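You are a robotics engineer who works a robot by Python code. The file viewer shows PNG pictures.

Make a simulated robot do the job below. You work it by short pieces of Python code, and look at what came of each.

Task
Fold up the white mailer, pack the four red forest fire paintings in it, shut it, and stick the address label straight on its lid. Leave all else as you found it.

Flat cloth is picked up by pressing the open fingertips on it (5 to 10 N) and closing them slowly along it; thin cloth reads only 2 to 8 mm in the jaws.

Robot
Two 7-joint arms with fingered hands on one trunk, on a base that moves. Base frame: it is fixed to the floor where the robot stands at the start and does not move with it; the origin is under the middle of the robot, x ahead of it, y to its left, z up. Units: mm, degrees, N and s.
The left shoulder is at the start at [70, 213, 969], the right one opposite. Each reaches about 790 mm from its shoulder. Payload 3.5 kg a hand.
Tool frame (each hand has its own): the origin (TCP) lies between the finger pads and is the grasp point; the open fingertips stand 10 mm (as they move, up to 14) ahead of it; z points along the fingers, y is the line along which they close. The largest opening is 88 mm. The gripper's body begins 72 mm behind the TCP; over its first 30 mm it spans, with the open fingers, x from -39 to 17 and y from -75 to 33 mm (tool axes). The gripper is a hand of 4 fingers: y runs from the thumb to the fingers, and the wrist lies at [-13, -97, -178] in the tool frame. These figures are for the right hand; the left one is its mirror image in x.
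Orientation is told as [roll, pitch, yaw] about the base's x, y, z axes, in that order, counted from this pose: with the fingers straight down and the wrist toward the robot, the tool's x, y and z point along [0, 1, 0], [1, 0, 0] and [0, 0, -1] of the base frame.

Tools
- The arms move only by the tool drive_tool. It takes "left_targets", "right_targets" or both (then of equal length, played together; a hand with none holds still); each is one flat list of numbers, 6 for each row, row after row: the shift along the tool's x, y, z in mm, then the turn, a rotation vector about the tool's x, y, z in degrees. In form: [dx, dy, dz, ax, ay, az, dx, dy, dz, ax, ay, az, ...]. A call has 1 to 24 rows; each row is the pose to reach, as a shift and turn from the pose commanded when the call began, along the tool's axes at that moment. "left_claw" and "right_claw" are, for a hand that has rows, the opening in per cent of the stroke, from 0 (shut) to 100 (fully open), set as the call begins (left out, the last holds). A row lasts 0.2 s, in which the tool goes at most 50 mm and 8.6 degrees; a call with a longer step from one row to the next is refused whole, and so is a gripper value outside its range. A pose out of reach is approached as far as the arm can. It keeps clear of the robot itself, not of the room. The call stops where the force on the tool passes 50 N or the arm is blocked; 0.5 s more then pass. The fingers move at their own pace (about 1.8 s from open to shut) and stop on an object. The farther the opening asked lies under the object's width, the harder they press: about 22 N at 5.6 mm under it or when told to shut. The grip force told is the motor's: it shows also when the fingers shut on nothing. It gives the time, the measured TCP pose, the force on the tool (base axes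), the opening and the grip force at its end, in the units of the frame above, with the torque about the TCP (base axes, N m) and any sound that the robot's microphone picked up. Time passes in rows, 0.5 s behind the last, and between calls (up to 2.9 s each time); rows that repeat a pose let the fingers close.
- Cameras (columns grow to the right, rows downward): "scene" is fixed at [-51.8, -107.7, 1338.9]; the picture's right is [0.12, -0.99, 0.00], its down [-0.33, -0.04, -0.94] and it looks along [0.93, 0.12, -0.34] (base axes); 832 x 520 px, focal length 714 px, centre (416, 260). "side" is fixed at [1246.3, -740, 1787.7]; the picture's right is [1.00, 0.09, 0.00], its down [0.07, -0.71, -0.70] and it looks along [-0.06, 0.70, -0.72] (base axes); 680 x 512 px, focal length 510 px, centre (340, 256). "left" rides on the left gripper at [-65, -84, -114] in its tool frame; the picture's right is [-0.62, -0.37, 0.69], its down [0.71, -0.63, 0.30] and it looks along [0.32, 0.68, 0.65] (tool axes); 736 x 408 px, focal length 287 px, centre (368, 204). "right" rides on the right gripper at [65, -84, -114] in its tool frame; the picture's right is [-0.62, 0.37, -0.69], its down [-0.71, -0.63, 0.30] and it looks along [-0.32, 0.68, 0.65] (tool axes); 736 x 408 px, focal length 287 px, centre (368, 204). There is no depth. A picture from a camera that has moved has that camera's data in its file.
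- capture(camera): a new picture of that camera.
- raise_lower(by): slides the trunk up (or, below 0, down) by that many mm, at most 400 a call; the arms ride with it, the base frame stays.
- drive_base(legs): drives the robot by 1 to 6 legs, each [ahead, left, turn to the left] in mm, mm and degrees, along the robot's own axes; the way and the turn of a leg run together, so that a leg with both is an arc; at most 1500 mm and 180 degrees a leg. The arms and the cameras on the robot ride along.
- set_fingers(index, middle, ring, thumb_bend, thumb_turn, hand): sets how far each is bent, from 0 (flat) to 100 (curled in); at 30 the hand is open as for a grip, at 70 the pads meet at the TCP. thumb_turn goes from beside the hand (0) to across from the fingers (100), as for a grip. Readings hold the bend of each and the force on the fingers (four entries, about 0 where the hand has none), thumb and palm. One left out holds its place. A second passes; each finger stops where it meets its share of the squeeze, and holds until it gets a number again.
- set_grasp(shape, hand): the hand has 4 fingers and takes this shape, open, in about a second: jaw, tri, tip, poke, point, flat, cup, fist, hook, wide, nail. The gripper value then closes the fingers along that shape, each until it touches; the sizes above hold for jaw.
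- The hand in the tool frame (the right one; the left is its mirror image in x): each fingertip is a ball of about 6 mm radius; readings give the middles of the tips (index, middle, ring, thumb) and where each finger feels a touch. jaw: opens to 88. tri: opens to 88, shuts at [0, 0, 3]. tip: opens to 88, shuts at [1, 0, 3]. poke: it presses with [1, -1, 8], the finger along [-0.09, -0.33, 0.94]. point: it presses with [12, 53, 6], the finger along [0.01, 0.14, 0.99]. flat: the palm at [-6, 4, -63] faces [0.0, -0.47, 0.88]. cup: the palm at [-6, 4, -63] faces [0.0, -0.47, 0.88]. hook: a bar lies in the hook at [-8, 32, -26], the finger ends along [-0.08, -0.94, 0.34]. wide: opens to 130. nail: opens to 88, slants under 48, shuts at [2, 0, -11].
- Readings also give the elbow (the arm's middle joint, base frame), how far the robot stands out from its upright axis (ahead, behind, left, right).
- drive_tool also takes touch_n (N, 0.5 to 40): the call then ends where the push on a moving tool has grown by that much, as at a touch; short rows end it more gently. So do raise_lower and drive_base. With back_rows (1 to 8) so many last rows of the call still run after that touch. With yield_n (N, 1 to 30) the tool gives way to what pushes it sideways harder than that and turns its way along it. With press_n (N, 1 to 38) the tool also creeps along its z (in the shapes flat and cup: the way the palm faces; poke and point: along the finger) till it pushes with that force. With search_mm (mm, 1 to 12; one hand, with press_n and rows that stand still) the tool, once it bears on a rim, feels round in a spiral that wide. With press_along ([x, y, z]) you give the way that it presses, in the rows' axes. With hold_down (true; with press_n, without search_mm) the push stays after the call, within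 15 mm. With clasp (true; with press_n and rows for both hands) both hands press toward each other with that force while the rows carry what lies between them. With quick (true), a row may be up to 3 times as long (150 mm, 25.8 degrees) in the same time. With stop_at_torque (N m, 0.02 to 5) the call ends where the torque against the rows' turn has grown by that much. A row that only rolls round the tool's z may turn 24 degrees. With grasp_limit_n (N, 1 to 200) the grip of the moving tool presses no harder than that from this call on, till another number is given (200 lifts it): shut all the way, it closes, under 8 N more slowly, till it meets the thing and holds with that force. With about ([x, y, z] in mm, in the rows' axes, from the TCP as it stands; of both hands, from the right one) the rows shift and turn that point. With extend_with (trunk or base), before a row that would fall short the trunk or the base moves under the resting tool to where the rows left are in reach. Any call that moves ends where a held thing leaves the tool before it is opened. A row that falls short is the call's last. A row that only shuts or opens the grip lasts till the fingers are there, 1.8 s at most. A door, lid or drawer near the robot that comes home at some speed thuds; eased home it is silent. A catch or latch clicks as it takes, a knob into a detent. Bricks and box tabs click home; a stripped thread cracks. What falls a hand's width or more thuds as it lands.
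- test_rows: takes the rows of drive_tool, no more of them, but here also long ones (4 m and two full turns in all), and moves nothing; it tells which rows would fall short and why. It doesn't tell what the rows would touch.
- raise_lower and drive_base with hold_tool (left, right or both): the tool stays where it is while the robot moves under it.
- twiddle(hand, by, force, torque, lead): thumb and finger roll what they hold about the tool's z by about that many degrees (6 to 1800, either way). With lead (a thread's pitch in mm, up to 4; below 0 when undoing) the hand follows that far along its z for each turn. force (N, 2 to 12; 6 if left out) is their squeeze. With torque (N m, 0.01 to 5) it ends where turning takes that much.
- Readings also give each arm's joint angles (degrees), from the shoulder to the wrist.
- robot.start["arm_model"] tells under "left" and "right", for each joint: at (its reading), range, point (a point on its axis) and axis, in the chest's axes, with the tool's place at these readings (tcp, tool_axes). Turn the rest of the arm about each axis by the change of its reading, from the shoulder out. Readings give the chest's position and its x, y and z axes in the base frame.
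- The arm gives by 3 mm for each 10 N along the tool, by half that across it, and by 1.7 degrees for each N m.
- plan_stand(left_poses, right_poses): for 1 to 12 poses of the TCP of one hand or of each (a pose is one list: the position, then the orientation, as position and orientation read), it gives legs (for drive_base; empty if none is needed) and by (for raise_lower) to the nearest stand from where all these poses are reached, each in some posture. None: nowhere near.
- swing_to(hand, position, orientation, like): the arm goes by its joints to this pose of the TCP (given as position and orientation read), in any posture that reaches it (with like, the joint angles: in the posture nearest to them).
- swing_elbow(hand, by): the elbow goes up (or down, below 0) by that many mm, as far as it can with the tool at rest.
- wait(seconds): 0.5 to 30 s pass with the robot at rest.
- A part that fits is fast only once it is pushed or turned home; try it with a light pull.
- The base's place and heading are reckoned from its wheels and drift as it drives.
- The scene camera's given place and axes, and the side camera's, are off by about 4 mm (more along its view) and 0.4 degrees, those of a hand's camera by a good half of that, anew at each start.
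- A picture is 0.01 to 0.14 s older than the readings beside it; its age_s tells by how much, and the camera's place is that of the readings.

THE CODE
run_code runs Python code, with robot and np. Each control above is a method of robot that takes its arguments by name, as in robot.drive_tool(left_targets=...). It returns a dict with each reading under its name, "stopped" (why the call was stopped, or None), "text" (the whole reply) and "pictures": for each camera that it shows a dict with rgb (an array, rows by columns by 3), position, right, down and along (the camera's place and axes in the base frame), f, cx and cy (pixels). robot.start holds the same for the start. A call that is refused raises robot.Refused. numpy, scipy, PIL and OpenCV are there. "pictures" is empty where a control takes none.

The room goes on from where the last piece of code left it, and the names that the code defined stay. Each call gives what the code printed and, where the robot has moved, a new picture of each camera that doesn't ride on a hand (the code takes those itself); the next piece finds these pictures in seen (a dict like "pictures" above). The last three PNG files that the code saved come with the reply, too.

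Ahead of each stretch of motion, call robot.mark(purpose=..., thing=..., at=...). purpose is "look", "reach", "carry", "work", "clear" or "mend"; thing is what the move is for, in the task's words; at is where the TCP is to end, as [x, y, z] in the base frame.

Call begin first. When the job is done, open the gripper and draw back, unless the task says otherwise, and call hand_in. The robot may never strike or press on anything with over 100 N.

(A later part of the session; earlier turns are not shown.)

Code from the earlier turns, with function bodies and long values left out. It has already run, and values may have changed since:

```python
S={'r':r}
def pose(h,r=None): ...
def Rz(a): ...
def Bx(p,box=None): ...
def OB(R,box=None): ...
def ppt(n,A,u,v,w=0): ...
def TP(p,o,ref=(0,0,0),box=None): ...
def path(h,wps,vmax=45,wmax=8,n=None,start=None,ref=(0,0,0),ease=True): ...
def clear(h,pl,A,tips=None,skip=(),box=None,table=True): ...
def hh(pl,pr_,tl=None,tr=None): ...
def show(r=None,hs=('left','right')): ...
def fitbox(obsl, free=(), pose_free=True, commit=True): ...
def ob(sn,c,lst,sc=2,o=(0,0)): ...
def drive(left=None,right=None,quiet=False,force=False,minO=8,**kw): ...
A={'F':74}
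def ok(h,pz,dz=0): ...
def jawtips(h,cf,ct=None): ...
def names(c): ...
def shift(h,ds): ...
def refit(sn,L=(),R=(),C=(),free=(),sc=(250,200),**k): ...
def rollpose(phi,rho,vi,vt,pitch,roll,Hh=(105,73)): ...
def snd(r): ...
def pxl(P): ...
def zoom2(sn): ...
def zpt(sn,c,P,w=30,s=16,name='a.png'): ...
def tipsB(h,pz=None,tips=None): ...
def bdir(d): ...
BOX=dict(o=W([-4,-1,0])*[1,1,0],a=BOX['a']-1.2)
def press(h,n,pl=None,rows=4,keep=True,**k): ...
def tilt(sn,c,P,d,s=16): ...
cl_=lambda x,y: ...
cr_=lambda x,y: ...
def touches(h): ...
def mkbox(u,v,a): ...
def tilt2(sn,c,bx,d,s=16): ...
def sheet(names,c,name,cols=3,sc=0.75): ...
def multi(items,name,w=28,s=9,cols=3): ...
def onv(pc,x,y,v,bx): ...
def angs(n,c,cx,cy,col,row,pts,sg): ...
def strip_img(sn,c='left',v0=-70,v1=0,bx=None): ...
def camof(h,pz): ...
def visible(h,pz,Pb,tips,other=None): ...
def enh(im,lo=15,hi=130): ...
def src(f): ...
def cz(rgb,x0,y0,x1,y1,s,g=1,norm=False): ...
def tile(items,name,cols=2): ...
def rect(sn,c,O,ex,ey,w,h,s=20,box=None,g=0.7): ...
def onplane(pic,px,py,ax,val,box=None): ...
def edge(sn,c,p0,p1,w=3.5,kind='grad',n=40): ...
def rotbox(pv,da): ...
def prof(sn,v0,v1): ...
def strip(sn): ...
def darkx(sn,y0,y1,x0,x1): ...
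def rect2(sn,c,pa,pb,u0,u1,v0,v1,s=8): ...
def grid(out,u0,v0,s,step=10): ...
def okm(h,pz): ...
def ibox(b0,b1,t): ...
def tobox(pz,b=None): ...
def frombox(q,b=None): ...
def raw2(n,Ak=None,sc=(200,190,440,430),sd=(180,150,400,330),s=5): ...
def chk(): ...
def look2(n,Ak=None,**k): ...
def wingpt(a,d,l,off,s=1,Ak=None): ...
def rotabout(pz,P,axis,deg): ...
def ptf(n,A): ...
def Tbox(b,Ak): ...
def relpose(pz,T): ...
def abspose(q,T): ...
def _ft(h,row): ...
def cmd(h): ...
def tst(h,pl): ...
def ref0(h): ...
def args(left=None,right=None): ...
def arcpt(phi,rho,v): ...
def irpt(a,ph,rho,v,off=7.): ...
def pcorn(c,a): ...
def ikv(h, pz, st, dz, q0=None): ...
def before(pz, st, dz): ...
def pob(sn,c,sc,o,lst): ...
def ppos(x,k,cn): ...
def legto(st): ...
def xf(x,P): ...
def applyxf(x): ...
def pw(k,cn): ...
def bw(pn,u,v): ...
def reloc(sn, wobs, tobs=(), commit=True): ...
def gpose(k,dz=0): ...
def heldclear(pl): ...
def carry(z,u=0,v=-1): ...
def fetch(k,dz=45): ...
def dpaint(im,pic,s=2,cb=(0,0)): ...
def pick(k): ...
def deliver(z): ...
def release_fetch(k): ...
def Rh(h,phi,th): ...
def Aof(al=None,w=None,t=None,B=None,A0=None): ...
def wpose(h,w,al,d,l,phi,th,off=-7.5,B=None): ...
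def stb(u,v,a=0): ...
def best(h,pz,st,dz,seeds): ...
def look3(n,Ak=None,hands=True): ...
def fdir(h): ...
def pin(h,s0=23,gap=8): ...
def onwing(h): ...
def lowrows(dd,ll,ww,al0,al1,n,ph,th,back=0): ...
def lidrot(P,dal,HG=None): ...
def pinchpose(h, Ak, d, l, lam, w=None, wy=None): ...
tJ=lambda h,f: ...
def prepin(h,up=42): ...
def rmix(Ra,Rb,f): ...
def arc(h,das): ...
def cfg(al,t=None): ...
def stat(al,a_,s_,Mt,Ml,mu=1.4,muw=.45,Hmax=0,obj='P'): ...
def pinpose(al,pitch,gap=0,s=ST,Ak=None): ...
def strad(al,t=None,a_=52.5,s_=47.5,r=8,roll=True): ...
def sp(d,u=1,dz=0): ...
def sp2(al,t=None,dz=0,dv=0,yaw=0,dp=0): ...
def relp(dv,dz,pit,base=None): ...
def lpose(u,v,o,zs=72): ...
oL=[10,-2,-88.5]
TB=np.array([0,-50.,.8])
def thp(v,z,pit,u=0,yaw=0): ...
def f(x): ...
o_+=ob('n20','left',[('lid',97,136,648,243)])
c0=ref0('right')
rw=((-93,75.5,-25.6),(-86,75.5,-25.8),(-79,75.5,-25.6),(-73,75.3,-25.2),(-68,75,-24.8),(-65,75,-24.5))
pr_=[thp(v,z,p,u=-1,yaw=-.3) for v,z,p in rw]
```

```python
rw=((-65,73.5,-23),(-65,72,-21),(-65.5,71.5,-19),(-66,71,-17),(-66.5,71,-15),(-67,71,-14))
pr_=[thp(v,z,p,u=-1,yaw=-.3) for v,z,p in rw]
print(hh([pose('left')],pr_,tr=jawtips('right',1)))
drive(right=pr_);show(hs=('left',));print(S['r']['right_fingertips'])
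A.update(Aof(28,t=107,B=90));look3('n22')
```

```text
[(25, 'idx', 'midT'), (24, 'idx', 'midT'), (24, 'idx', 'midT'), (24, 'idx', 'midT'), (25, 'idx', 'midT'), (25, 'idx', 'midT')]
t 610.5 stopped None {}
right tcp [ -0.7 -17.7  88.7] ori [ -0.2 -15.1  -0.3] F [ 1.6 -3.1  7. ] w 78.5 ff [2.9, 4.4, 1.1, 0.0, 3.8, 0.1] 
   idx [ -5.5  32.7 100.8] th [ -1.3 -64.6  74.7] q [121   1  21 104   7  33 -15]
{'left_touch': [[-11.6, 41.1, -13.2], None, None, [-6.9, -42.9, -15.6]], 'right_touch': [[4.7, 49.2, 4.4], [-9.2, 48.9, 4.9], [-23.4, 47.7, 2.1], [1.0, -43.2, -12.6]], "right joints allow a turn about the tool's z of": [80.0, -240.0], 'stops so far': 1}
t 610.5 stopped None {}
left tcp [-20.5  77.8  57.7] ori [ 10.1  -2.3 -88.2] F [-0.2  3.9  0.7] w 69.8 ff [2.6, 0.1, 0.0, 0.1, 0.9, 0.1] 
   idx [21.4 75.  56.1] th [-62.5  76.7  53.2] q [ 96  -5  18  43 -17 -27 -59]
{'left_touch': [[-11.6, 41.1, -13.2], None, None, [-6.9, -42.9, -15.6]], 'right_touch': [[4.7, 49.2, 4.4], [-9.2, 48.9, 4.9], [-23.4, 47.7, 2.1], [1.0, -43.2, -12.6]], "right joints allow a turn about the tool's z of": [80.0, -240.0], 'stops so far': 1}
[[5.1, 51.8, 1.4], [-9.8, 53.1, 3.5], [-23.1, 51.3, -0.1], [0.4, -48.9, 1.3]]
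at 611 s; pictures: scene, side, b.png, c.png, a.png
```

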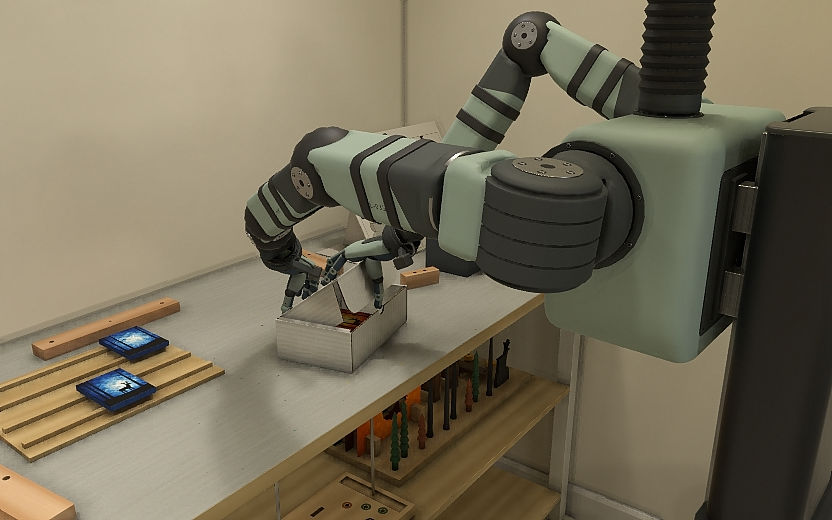

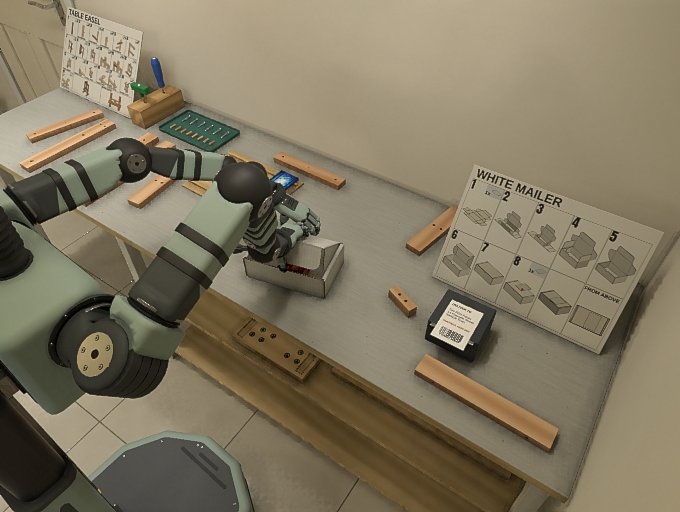

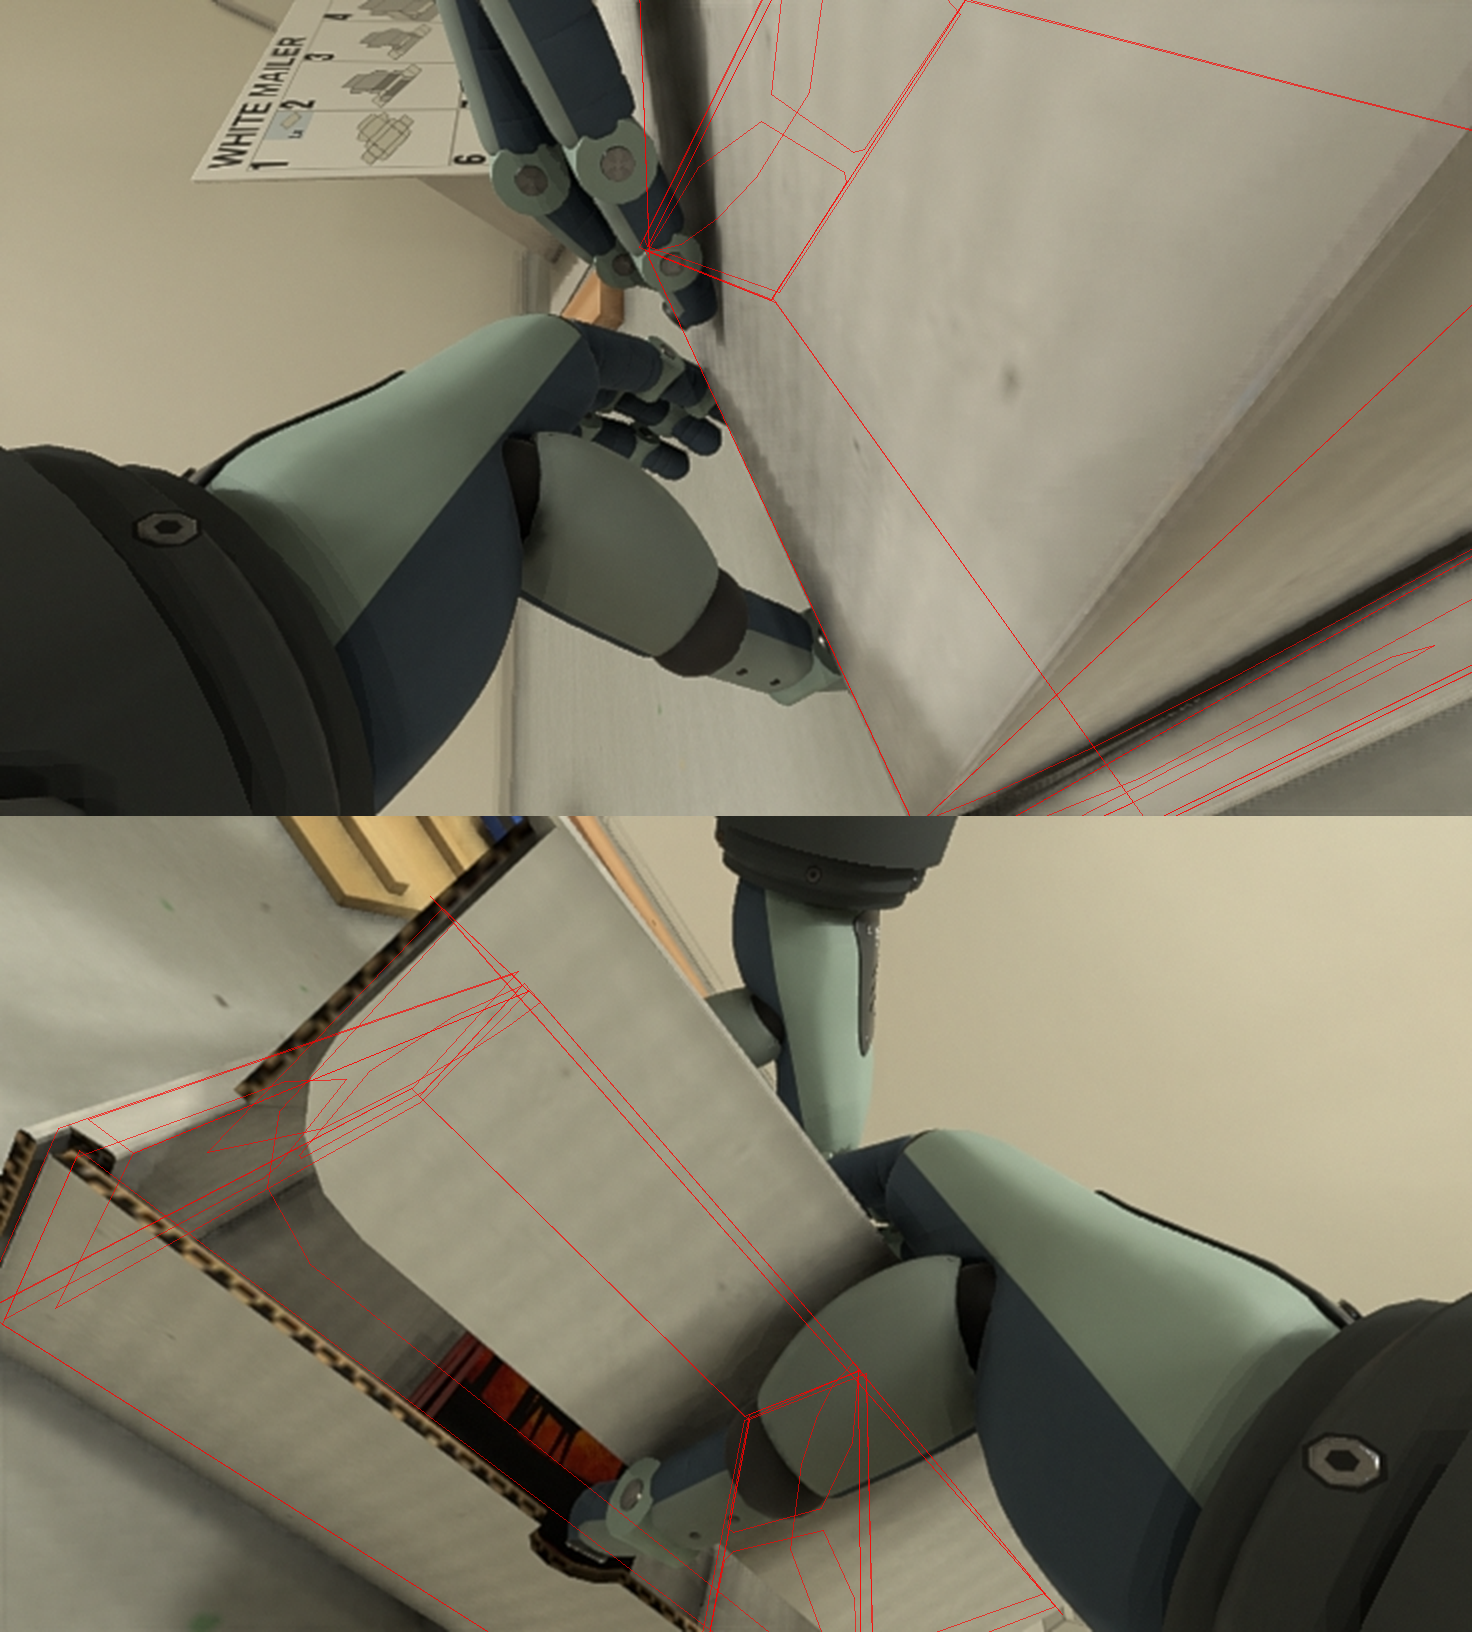

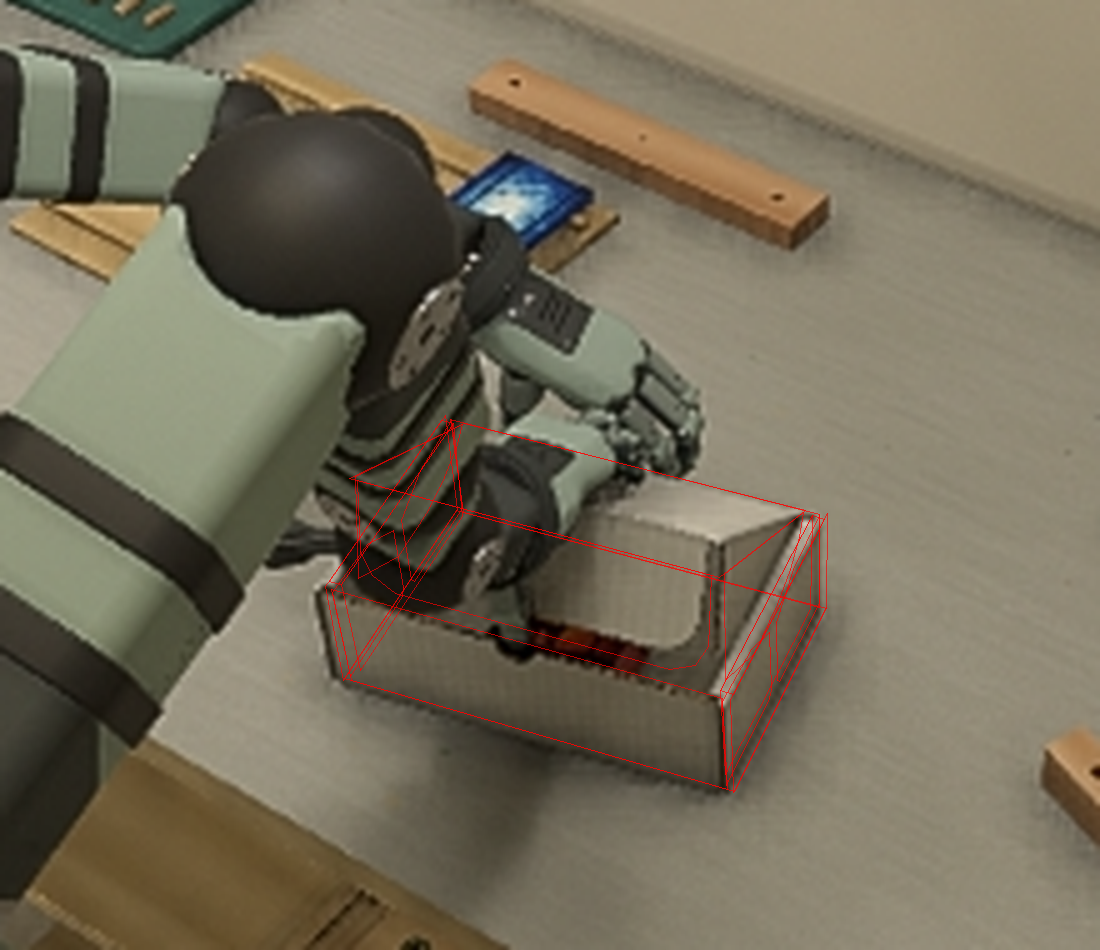

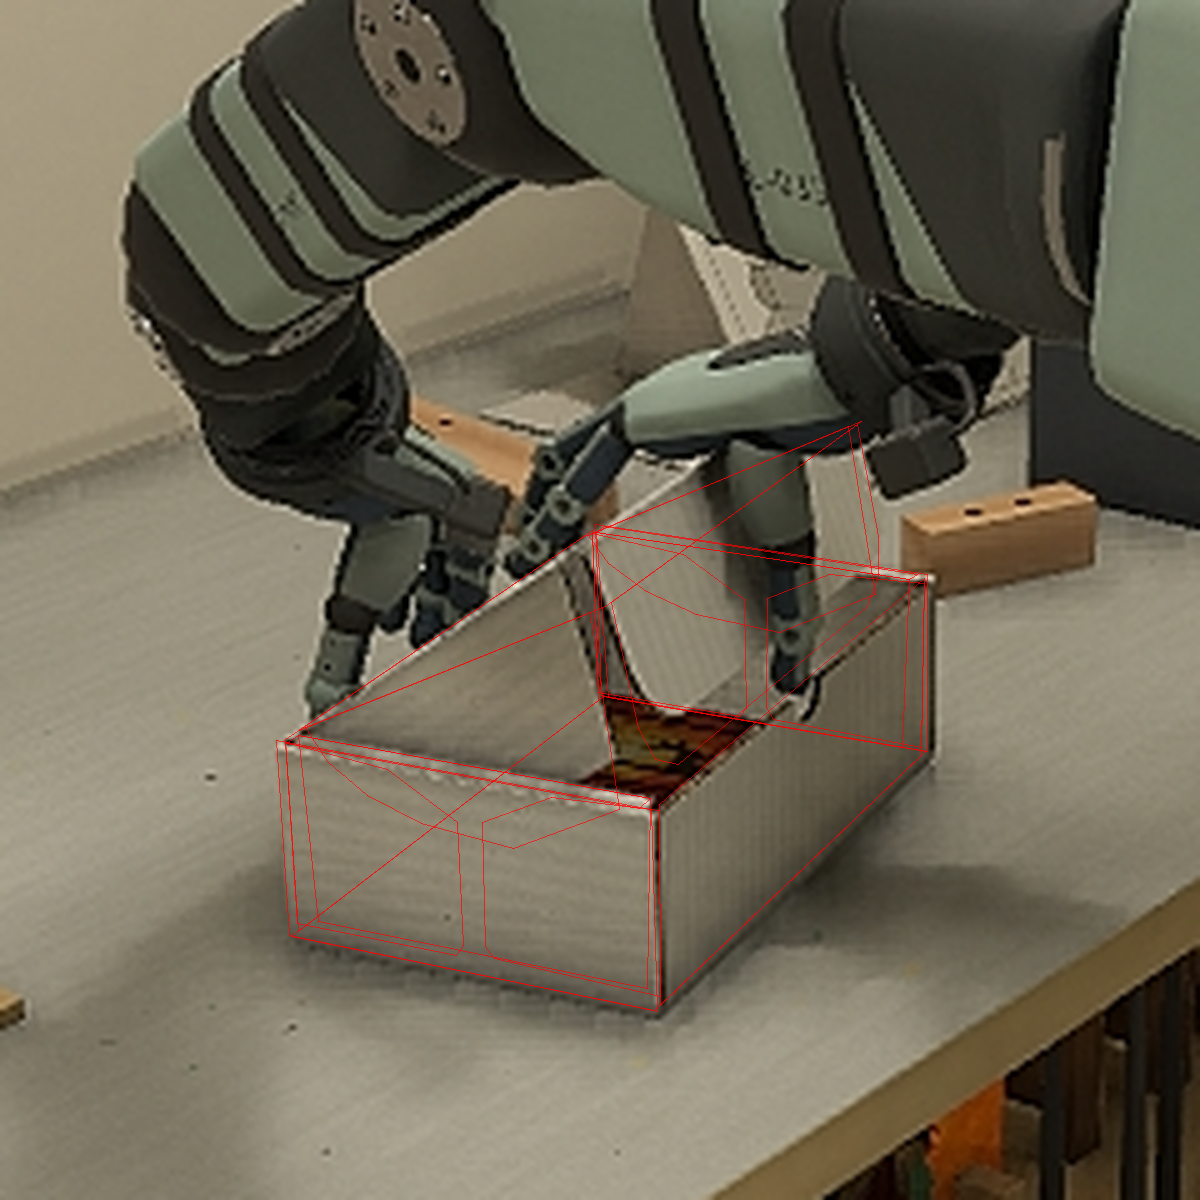

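```python
A.update(Aof(35,t=106,B=90.3))
t0=jawtips('left',0);oP=[3,-3,-90];IX=np.array(t0[0])
def lpress(al,l=112,gap=0,u=-62): return TP(ppt('lid',Aof(al),u,136+l,-(7.5+gap)),oP,ref=IX)
c0=ref0('left');e=lpress(35,gap=7)
w=[TP([-30,92,80],oL),TP([-72,72,140],[7,-3,-89]),(e[0]+Rz(BOX['a'])@[-6,16,14],e[1]),e]
pl=path('left',w,start=c0,vmax=32)
fr=[max(0,.8-(k+.5)*.2/1.8) for k in range(len(pl))]
print(len(pl),[clear('left',[z],A,jawtips('left',f))[0] for z,f in zip(pl,fr)]);print([hh([z],[pose('right')],tl=jawtips('left',f))[0] for z,f in zip(pl,fr)]);print([ok('left',z)[2] for z in pl],tst('left',pl))
for al in (35,22,10,0): print(al,Bx(lpress(al)[0]),ok('left',lpress(al)),hh([lpress(al)],[thp(-66,72,-26)],tl=t0),clear('left',[lpress(al)],Aof(al),t0,skip=('idxT',)))
```

```text
8 [(10, 'idx', 'lid'), (21, 'idxT', 'lid'), (36, 'idxT', 'lid'), (48, 'idxT', 'lid'), (49, 'idxT', 'lid'), (39, 'idxT', 'lid'), (24, 'idxT', 'lid'), (7, 'idxT', 'lid')]
[(30, 'idx', 'midT'), (38, 'idx', 'midT'), (39, 'idxT', 'idxT'), (51, 'idxT', 'idx'), (54, 'idx', 'idx'), (47, 'idx', 'idx'), (40, 'idx', 'palm'), (36, 'idx', 'palm')]
[22, 24, 28, 31, 33, 35, 36, 36] every row is in reach
35 [-68.5 -16.2 143.1] ([119, 13, 35, 86, 1, -20, -71], 0, 36) [(35, 'idx', 'idx')] [(3, 'thT', 'lid')]
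22 [-68.5 -29.7 121.6] ([117, 14, 36, 89, 1, -16, -73], 0, 37) [(26, 'ring', 'idx')] [(2, 'thT', 'lid')]
10 [-68.5 -37.7  99.5] ([114, 13, 36, 90, 1, -13, -74], 0, 36) [(25, 'mid', 'idx')] [(1, 'thT', 'lid')]
0 [-68.5 -40.7  80.2] ([112, 13, 35, 89, 0, -12, -75], 0, 36) [(28, 'palm', 'idx')] [(0, 'thT', 'lid')]
at 613 s; pictures: scene, side
```

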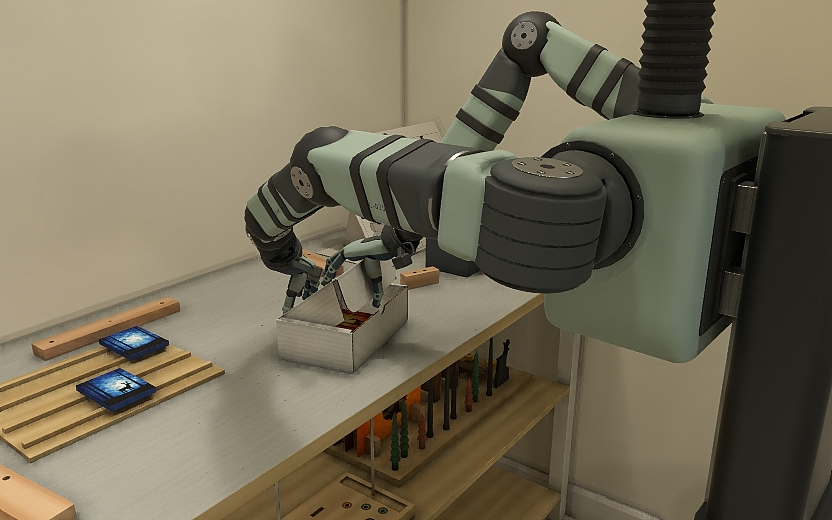

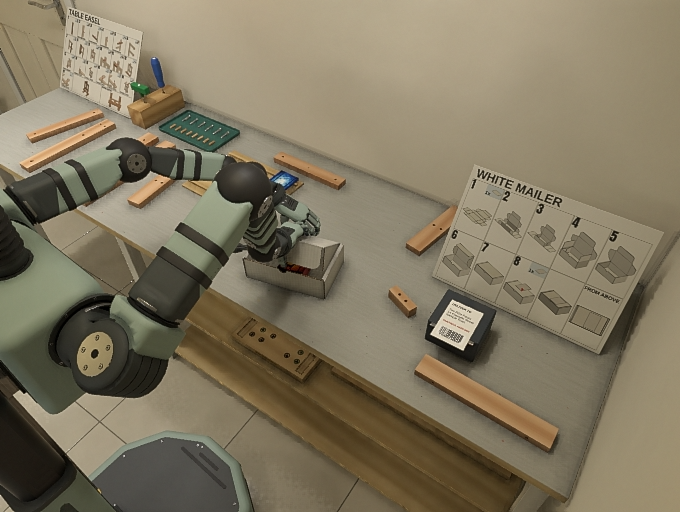

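```python
def go(h,wps,tries=3,**kw):
    pk={k:kw.pop(k) for k in ('vmax','wmax','ref') if k in kw};pl=path(h,wps,start=ref0(h),**pk)
    for i in range(tries):
        r=drive(**{h:pl},**kw)
        if r['stopped'] is None or 'left the tool' not in r['stopped']: return r
        p=pose(h)[0];k=int(np.argmin([np.linalg.norm(z[0]-p) for z in pl]));pl=pl[min(k+1,len(pl)-1):]
        pl=path(h,pl[:1],start=ref0(h),ease=False)+pl[1:]
    return r
robot.mark(purpose='reach',thing='lid of the mailer',at=lpress(35)[0].tolist())
w=[TP([-21,84,60],oL)]+w
go('left',w,vmax=32,left_claw=0);show(hs=('right',))
look3('n23')
```

```text
t 615.3 stopped None {}
left tcp [-68.6 -11.7 149.4] ori [  3.2  -3.3 -89.8] F [-1.1  1.  -0.1] w 68.9 ff [0.0, 0.1, 0.1, 0.0, 0.0, 0.1] 
   idx [-27.3 -17.2 148.4] th [-110.6  -12.   144.1] q [125   2  16  85 -22 -19 -57]
{'left_touch': [None, [6.1, 53.2, -6.9], None, None], 'right_touch': [[4.9, 46.6, 4.9], [-9.0, 47.6, 5.8], None, [0.7, -42.8, -12.3]], "left joints allow a turn about the tool's z of": [70.0, -100.0], 'stops so far': 1}
t 615.3 stopped None {}
right tcp [ -0.5 -16.1  89.8] ori [  0.  -15.5  -0.3] F [ 0.4 -0.3  7.3] w 78.1 ff [8.8, 3.0, 0.0, 0.0, 3.9, 0.1] 
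   idx [-5.2 31.5 99.2] th [ -1.6 -62.8  75.1] q [121   1  21 104   6  33 -15]
{'left_touch': [None, [6.1, 53.2, -6.9], None, None], 'right_touch': [[4.9, 46.6, 4.9], [-9.0, 47.6, 5.8], None, [0.7, -42.8, -12.3]], "left joints allow a turn about the tool's z of": [70.0, -100.0], 'stops so far': 1}
at 615 s; pictures: scene, side, b.png, c.png, a.png
```

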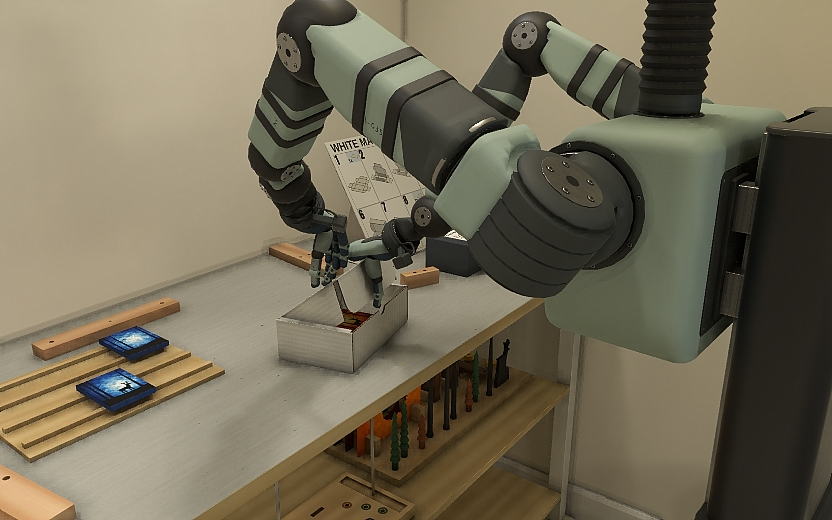

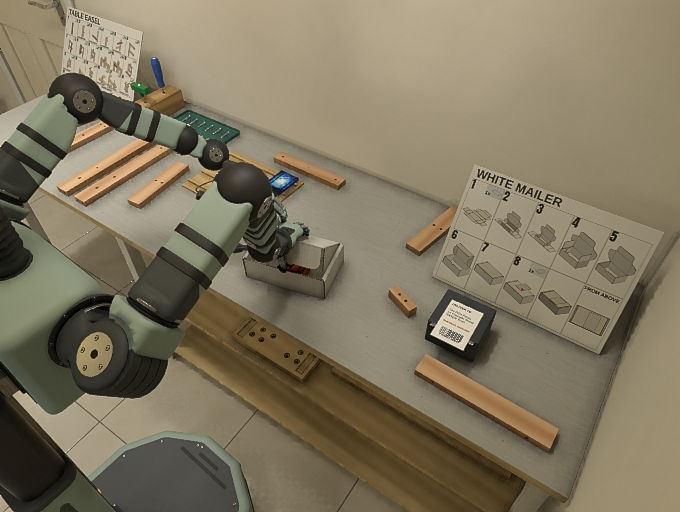

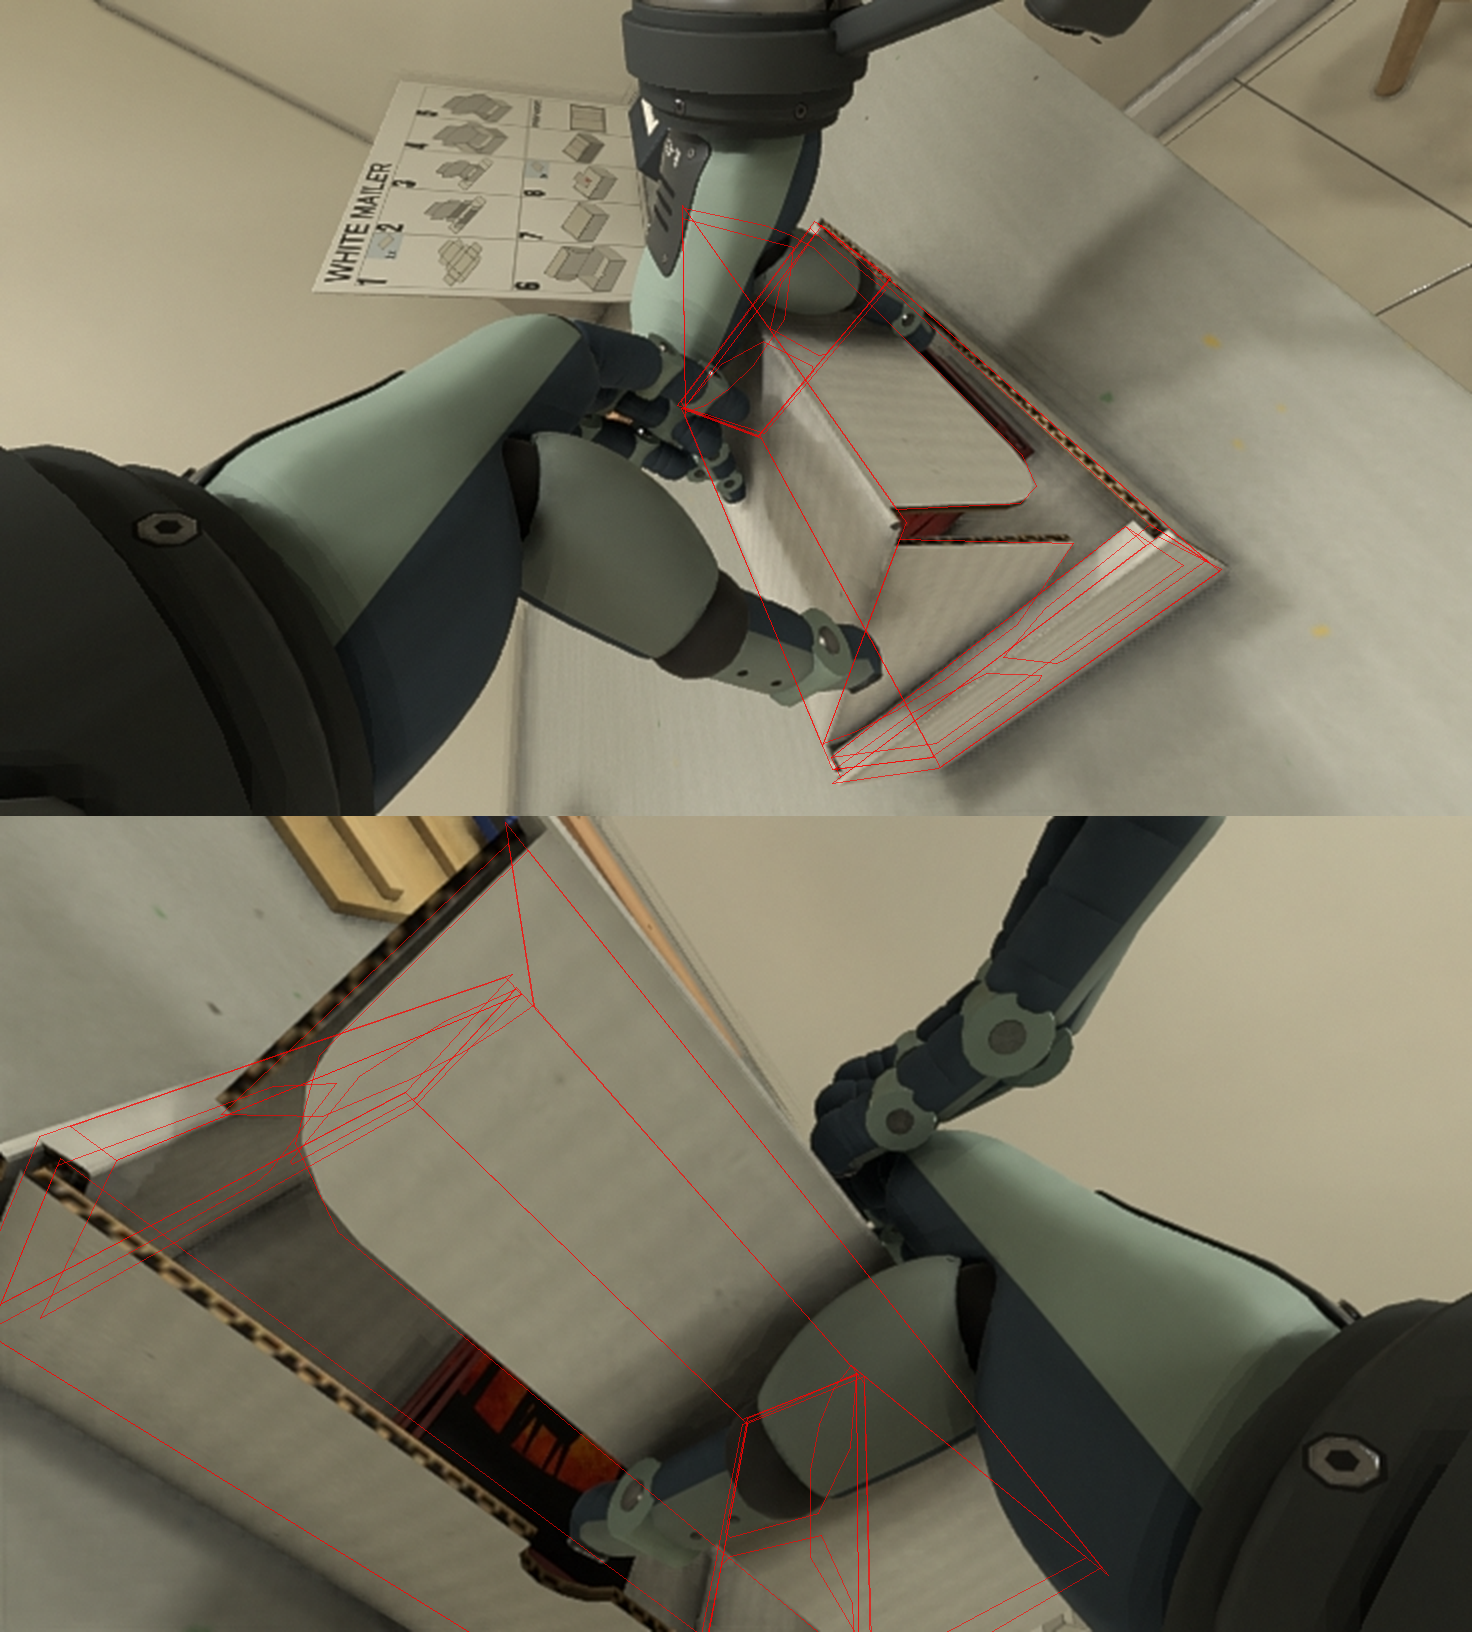

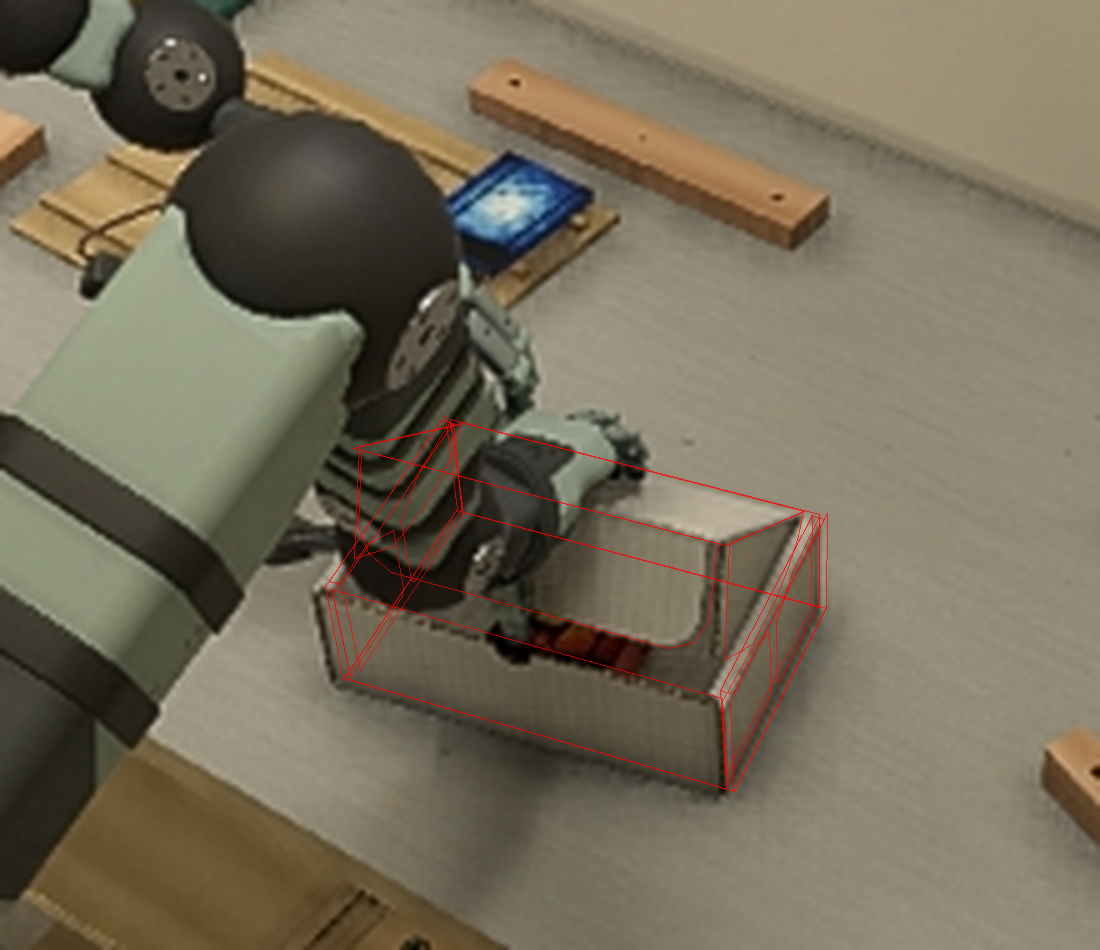

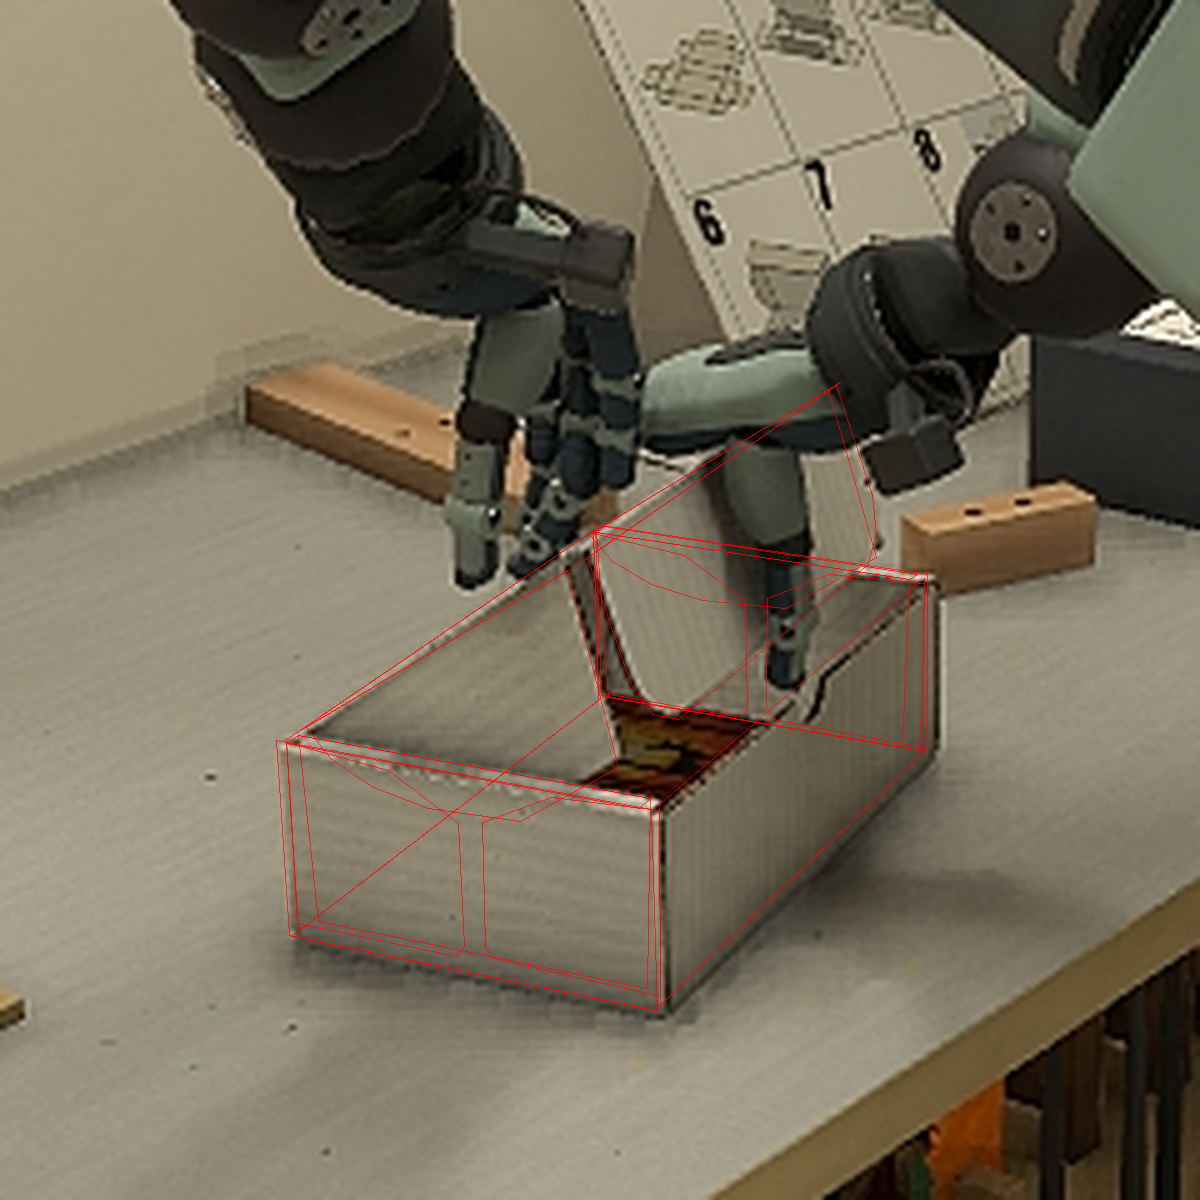

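```python
drive(left=shift('left',[(-4,0,0)]),left_claw=2)
print(S['r']['left_fingertips'],S['r']['left_bend'])
```

```text
t 618.1 stopped None {}
left tcp [-72.6 -11.1 149.9] ori [  3.2  -3.  -90. ] F [ 0.2 -0.5 -0.8] w 55.9 ff [0.0, 0.0, 0.0, 0.0, 0.0, 0.0] 
   idx [-38.6 -16.4 148.1] th [-107.6  -11.4  146.1] q [125   3  16  86 -22 -19 -57]
{'right_touch': [[5.1, 45.7, 5.0], [-9.4, 46.1, 6.1], None, [1.4, -44.1, -12.4]], "left joints allow a turn about the tool's z of": [70.0, -100.0], 'stops so far': 1}
[[-5.5, 33.8, 3.2], [8.3, 34.9, 2.9], [23.6, 37.5, 1.1], [-0.4, -35.2, 1.9]] [45.0, 44.0, 42.0, 45.0, 99.0]
at 618 s; pictures: scene, side
```

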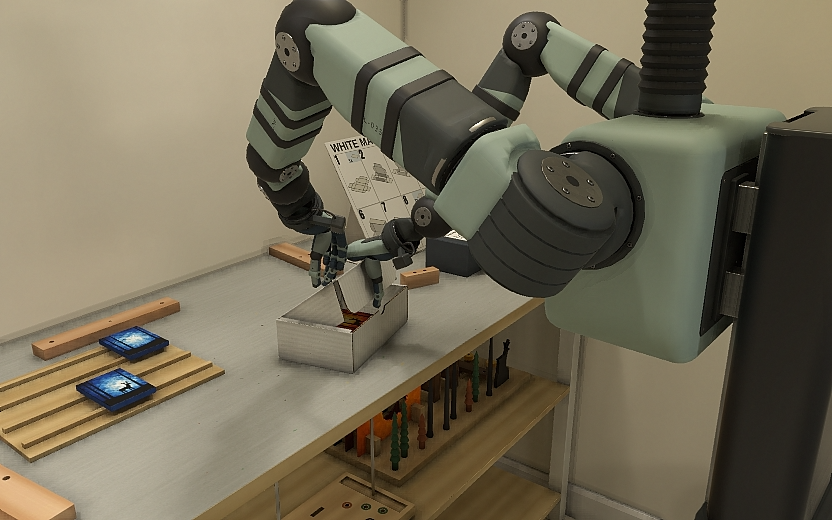

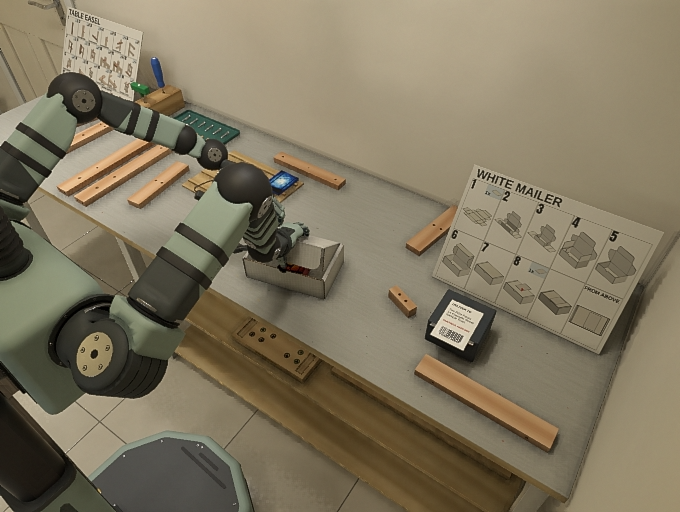

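```python
S['r']=robot.drive_tool(left_targets=[0.]*6,left_claw=68);print(S['r']['left_width'],S['r']['clock'])
S['r']=robot.drive_tool(left_targets=[0.]*6,left_claw=0);show();print(S['r']['left_fingertips'])
look3('n24')
```

```text
60.6 621.2
t 623.9 stopped None {}
left tcp [-72.5 -10.8 149.9] ori [  3.2  -3.  -90. ] F [-0.2  0.2 -0.3] w 0.0 ff [0.1, 0.0, 0.0, 0.0, 0.0, 0.0] 
   idx [-70.1 -15.5 146.3] th [-78.3 -10.5 146.9] q [125   3  16  86 -22 -19 -57]
right tcp [ -0.4 -16.2  89.8] ori [ -0.1 -15.5  -0.3] F [-0.2  1.1  7.5] w 77.7 ff [8.7, 2.3, 0.0, 0.0, 3.9, 0.0] 
   idx [-5.2 31.4 99.2] th [ -1.2 -63.1  75.3] q [121   1  21 104   6  33 -15]
{'left_mean force': [-0.07, 0.0, -0.07], 'right_mean force': [0.45, 0.85, 7.47], 'right_touch': [[5.7, 46.3, 5.3], [-8.5, 47.5, 5.9], None, [0.9, -43.5, -11.1]], "left joints allow a turn about the tool's z of": [70.0, -100.0], 'stops so far': 1}
[[-4.9, 2.3, 3.4], [9.3, 2.8, 3.0], [23.7, 1.8, 0.8], [0.2, -5.9, 2.7]]
at 624 s; pictures: scene, side, b.png, c.png, a.png
```

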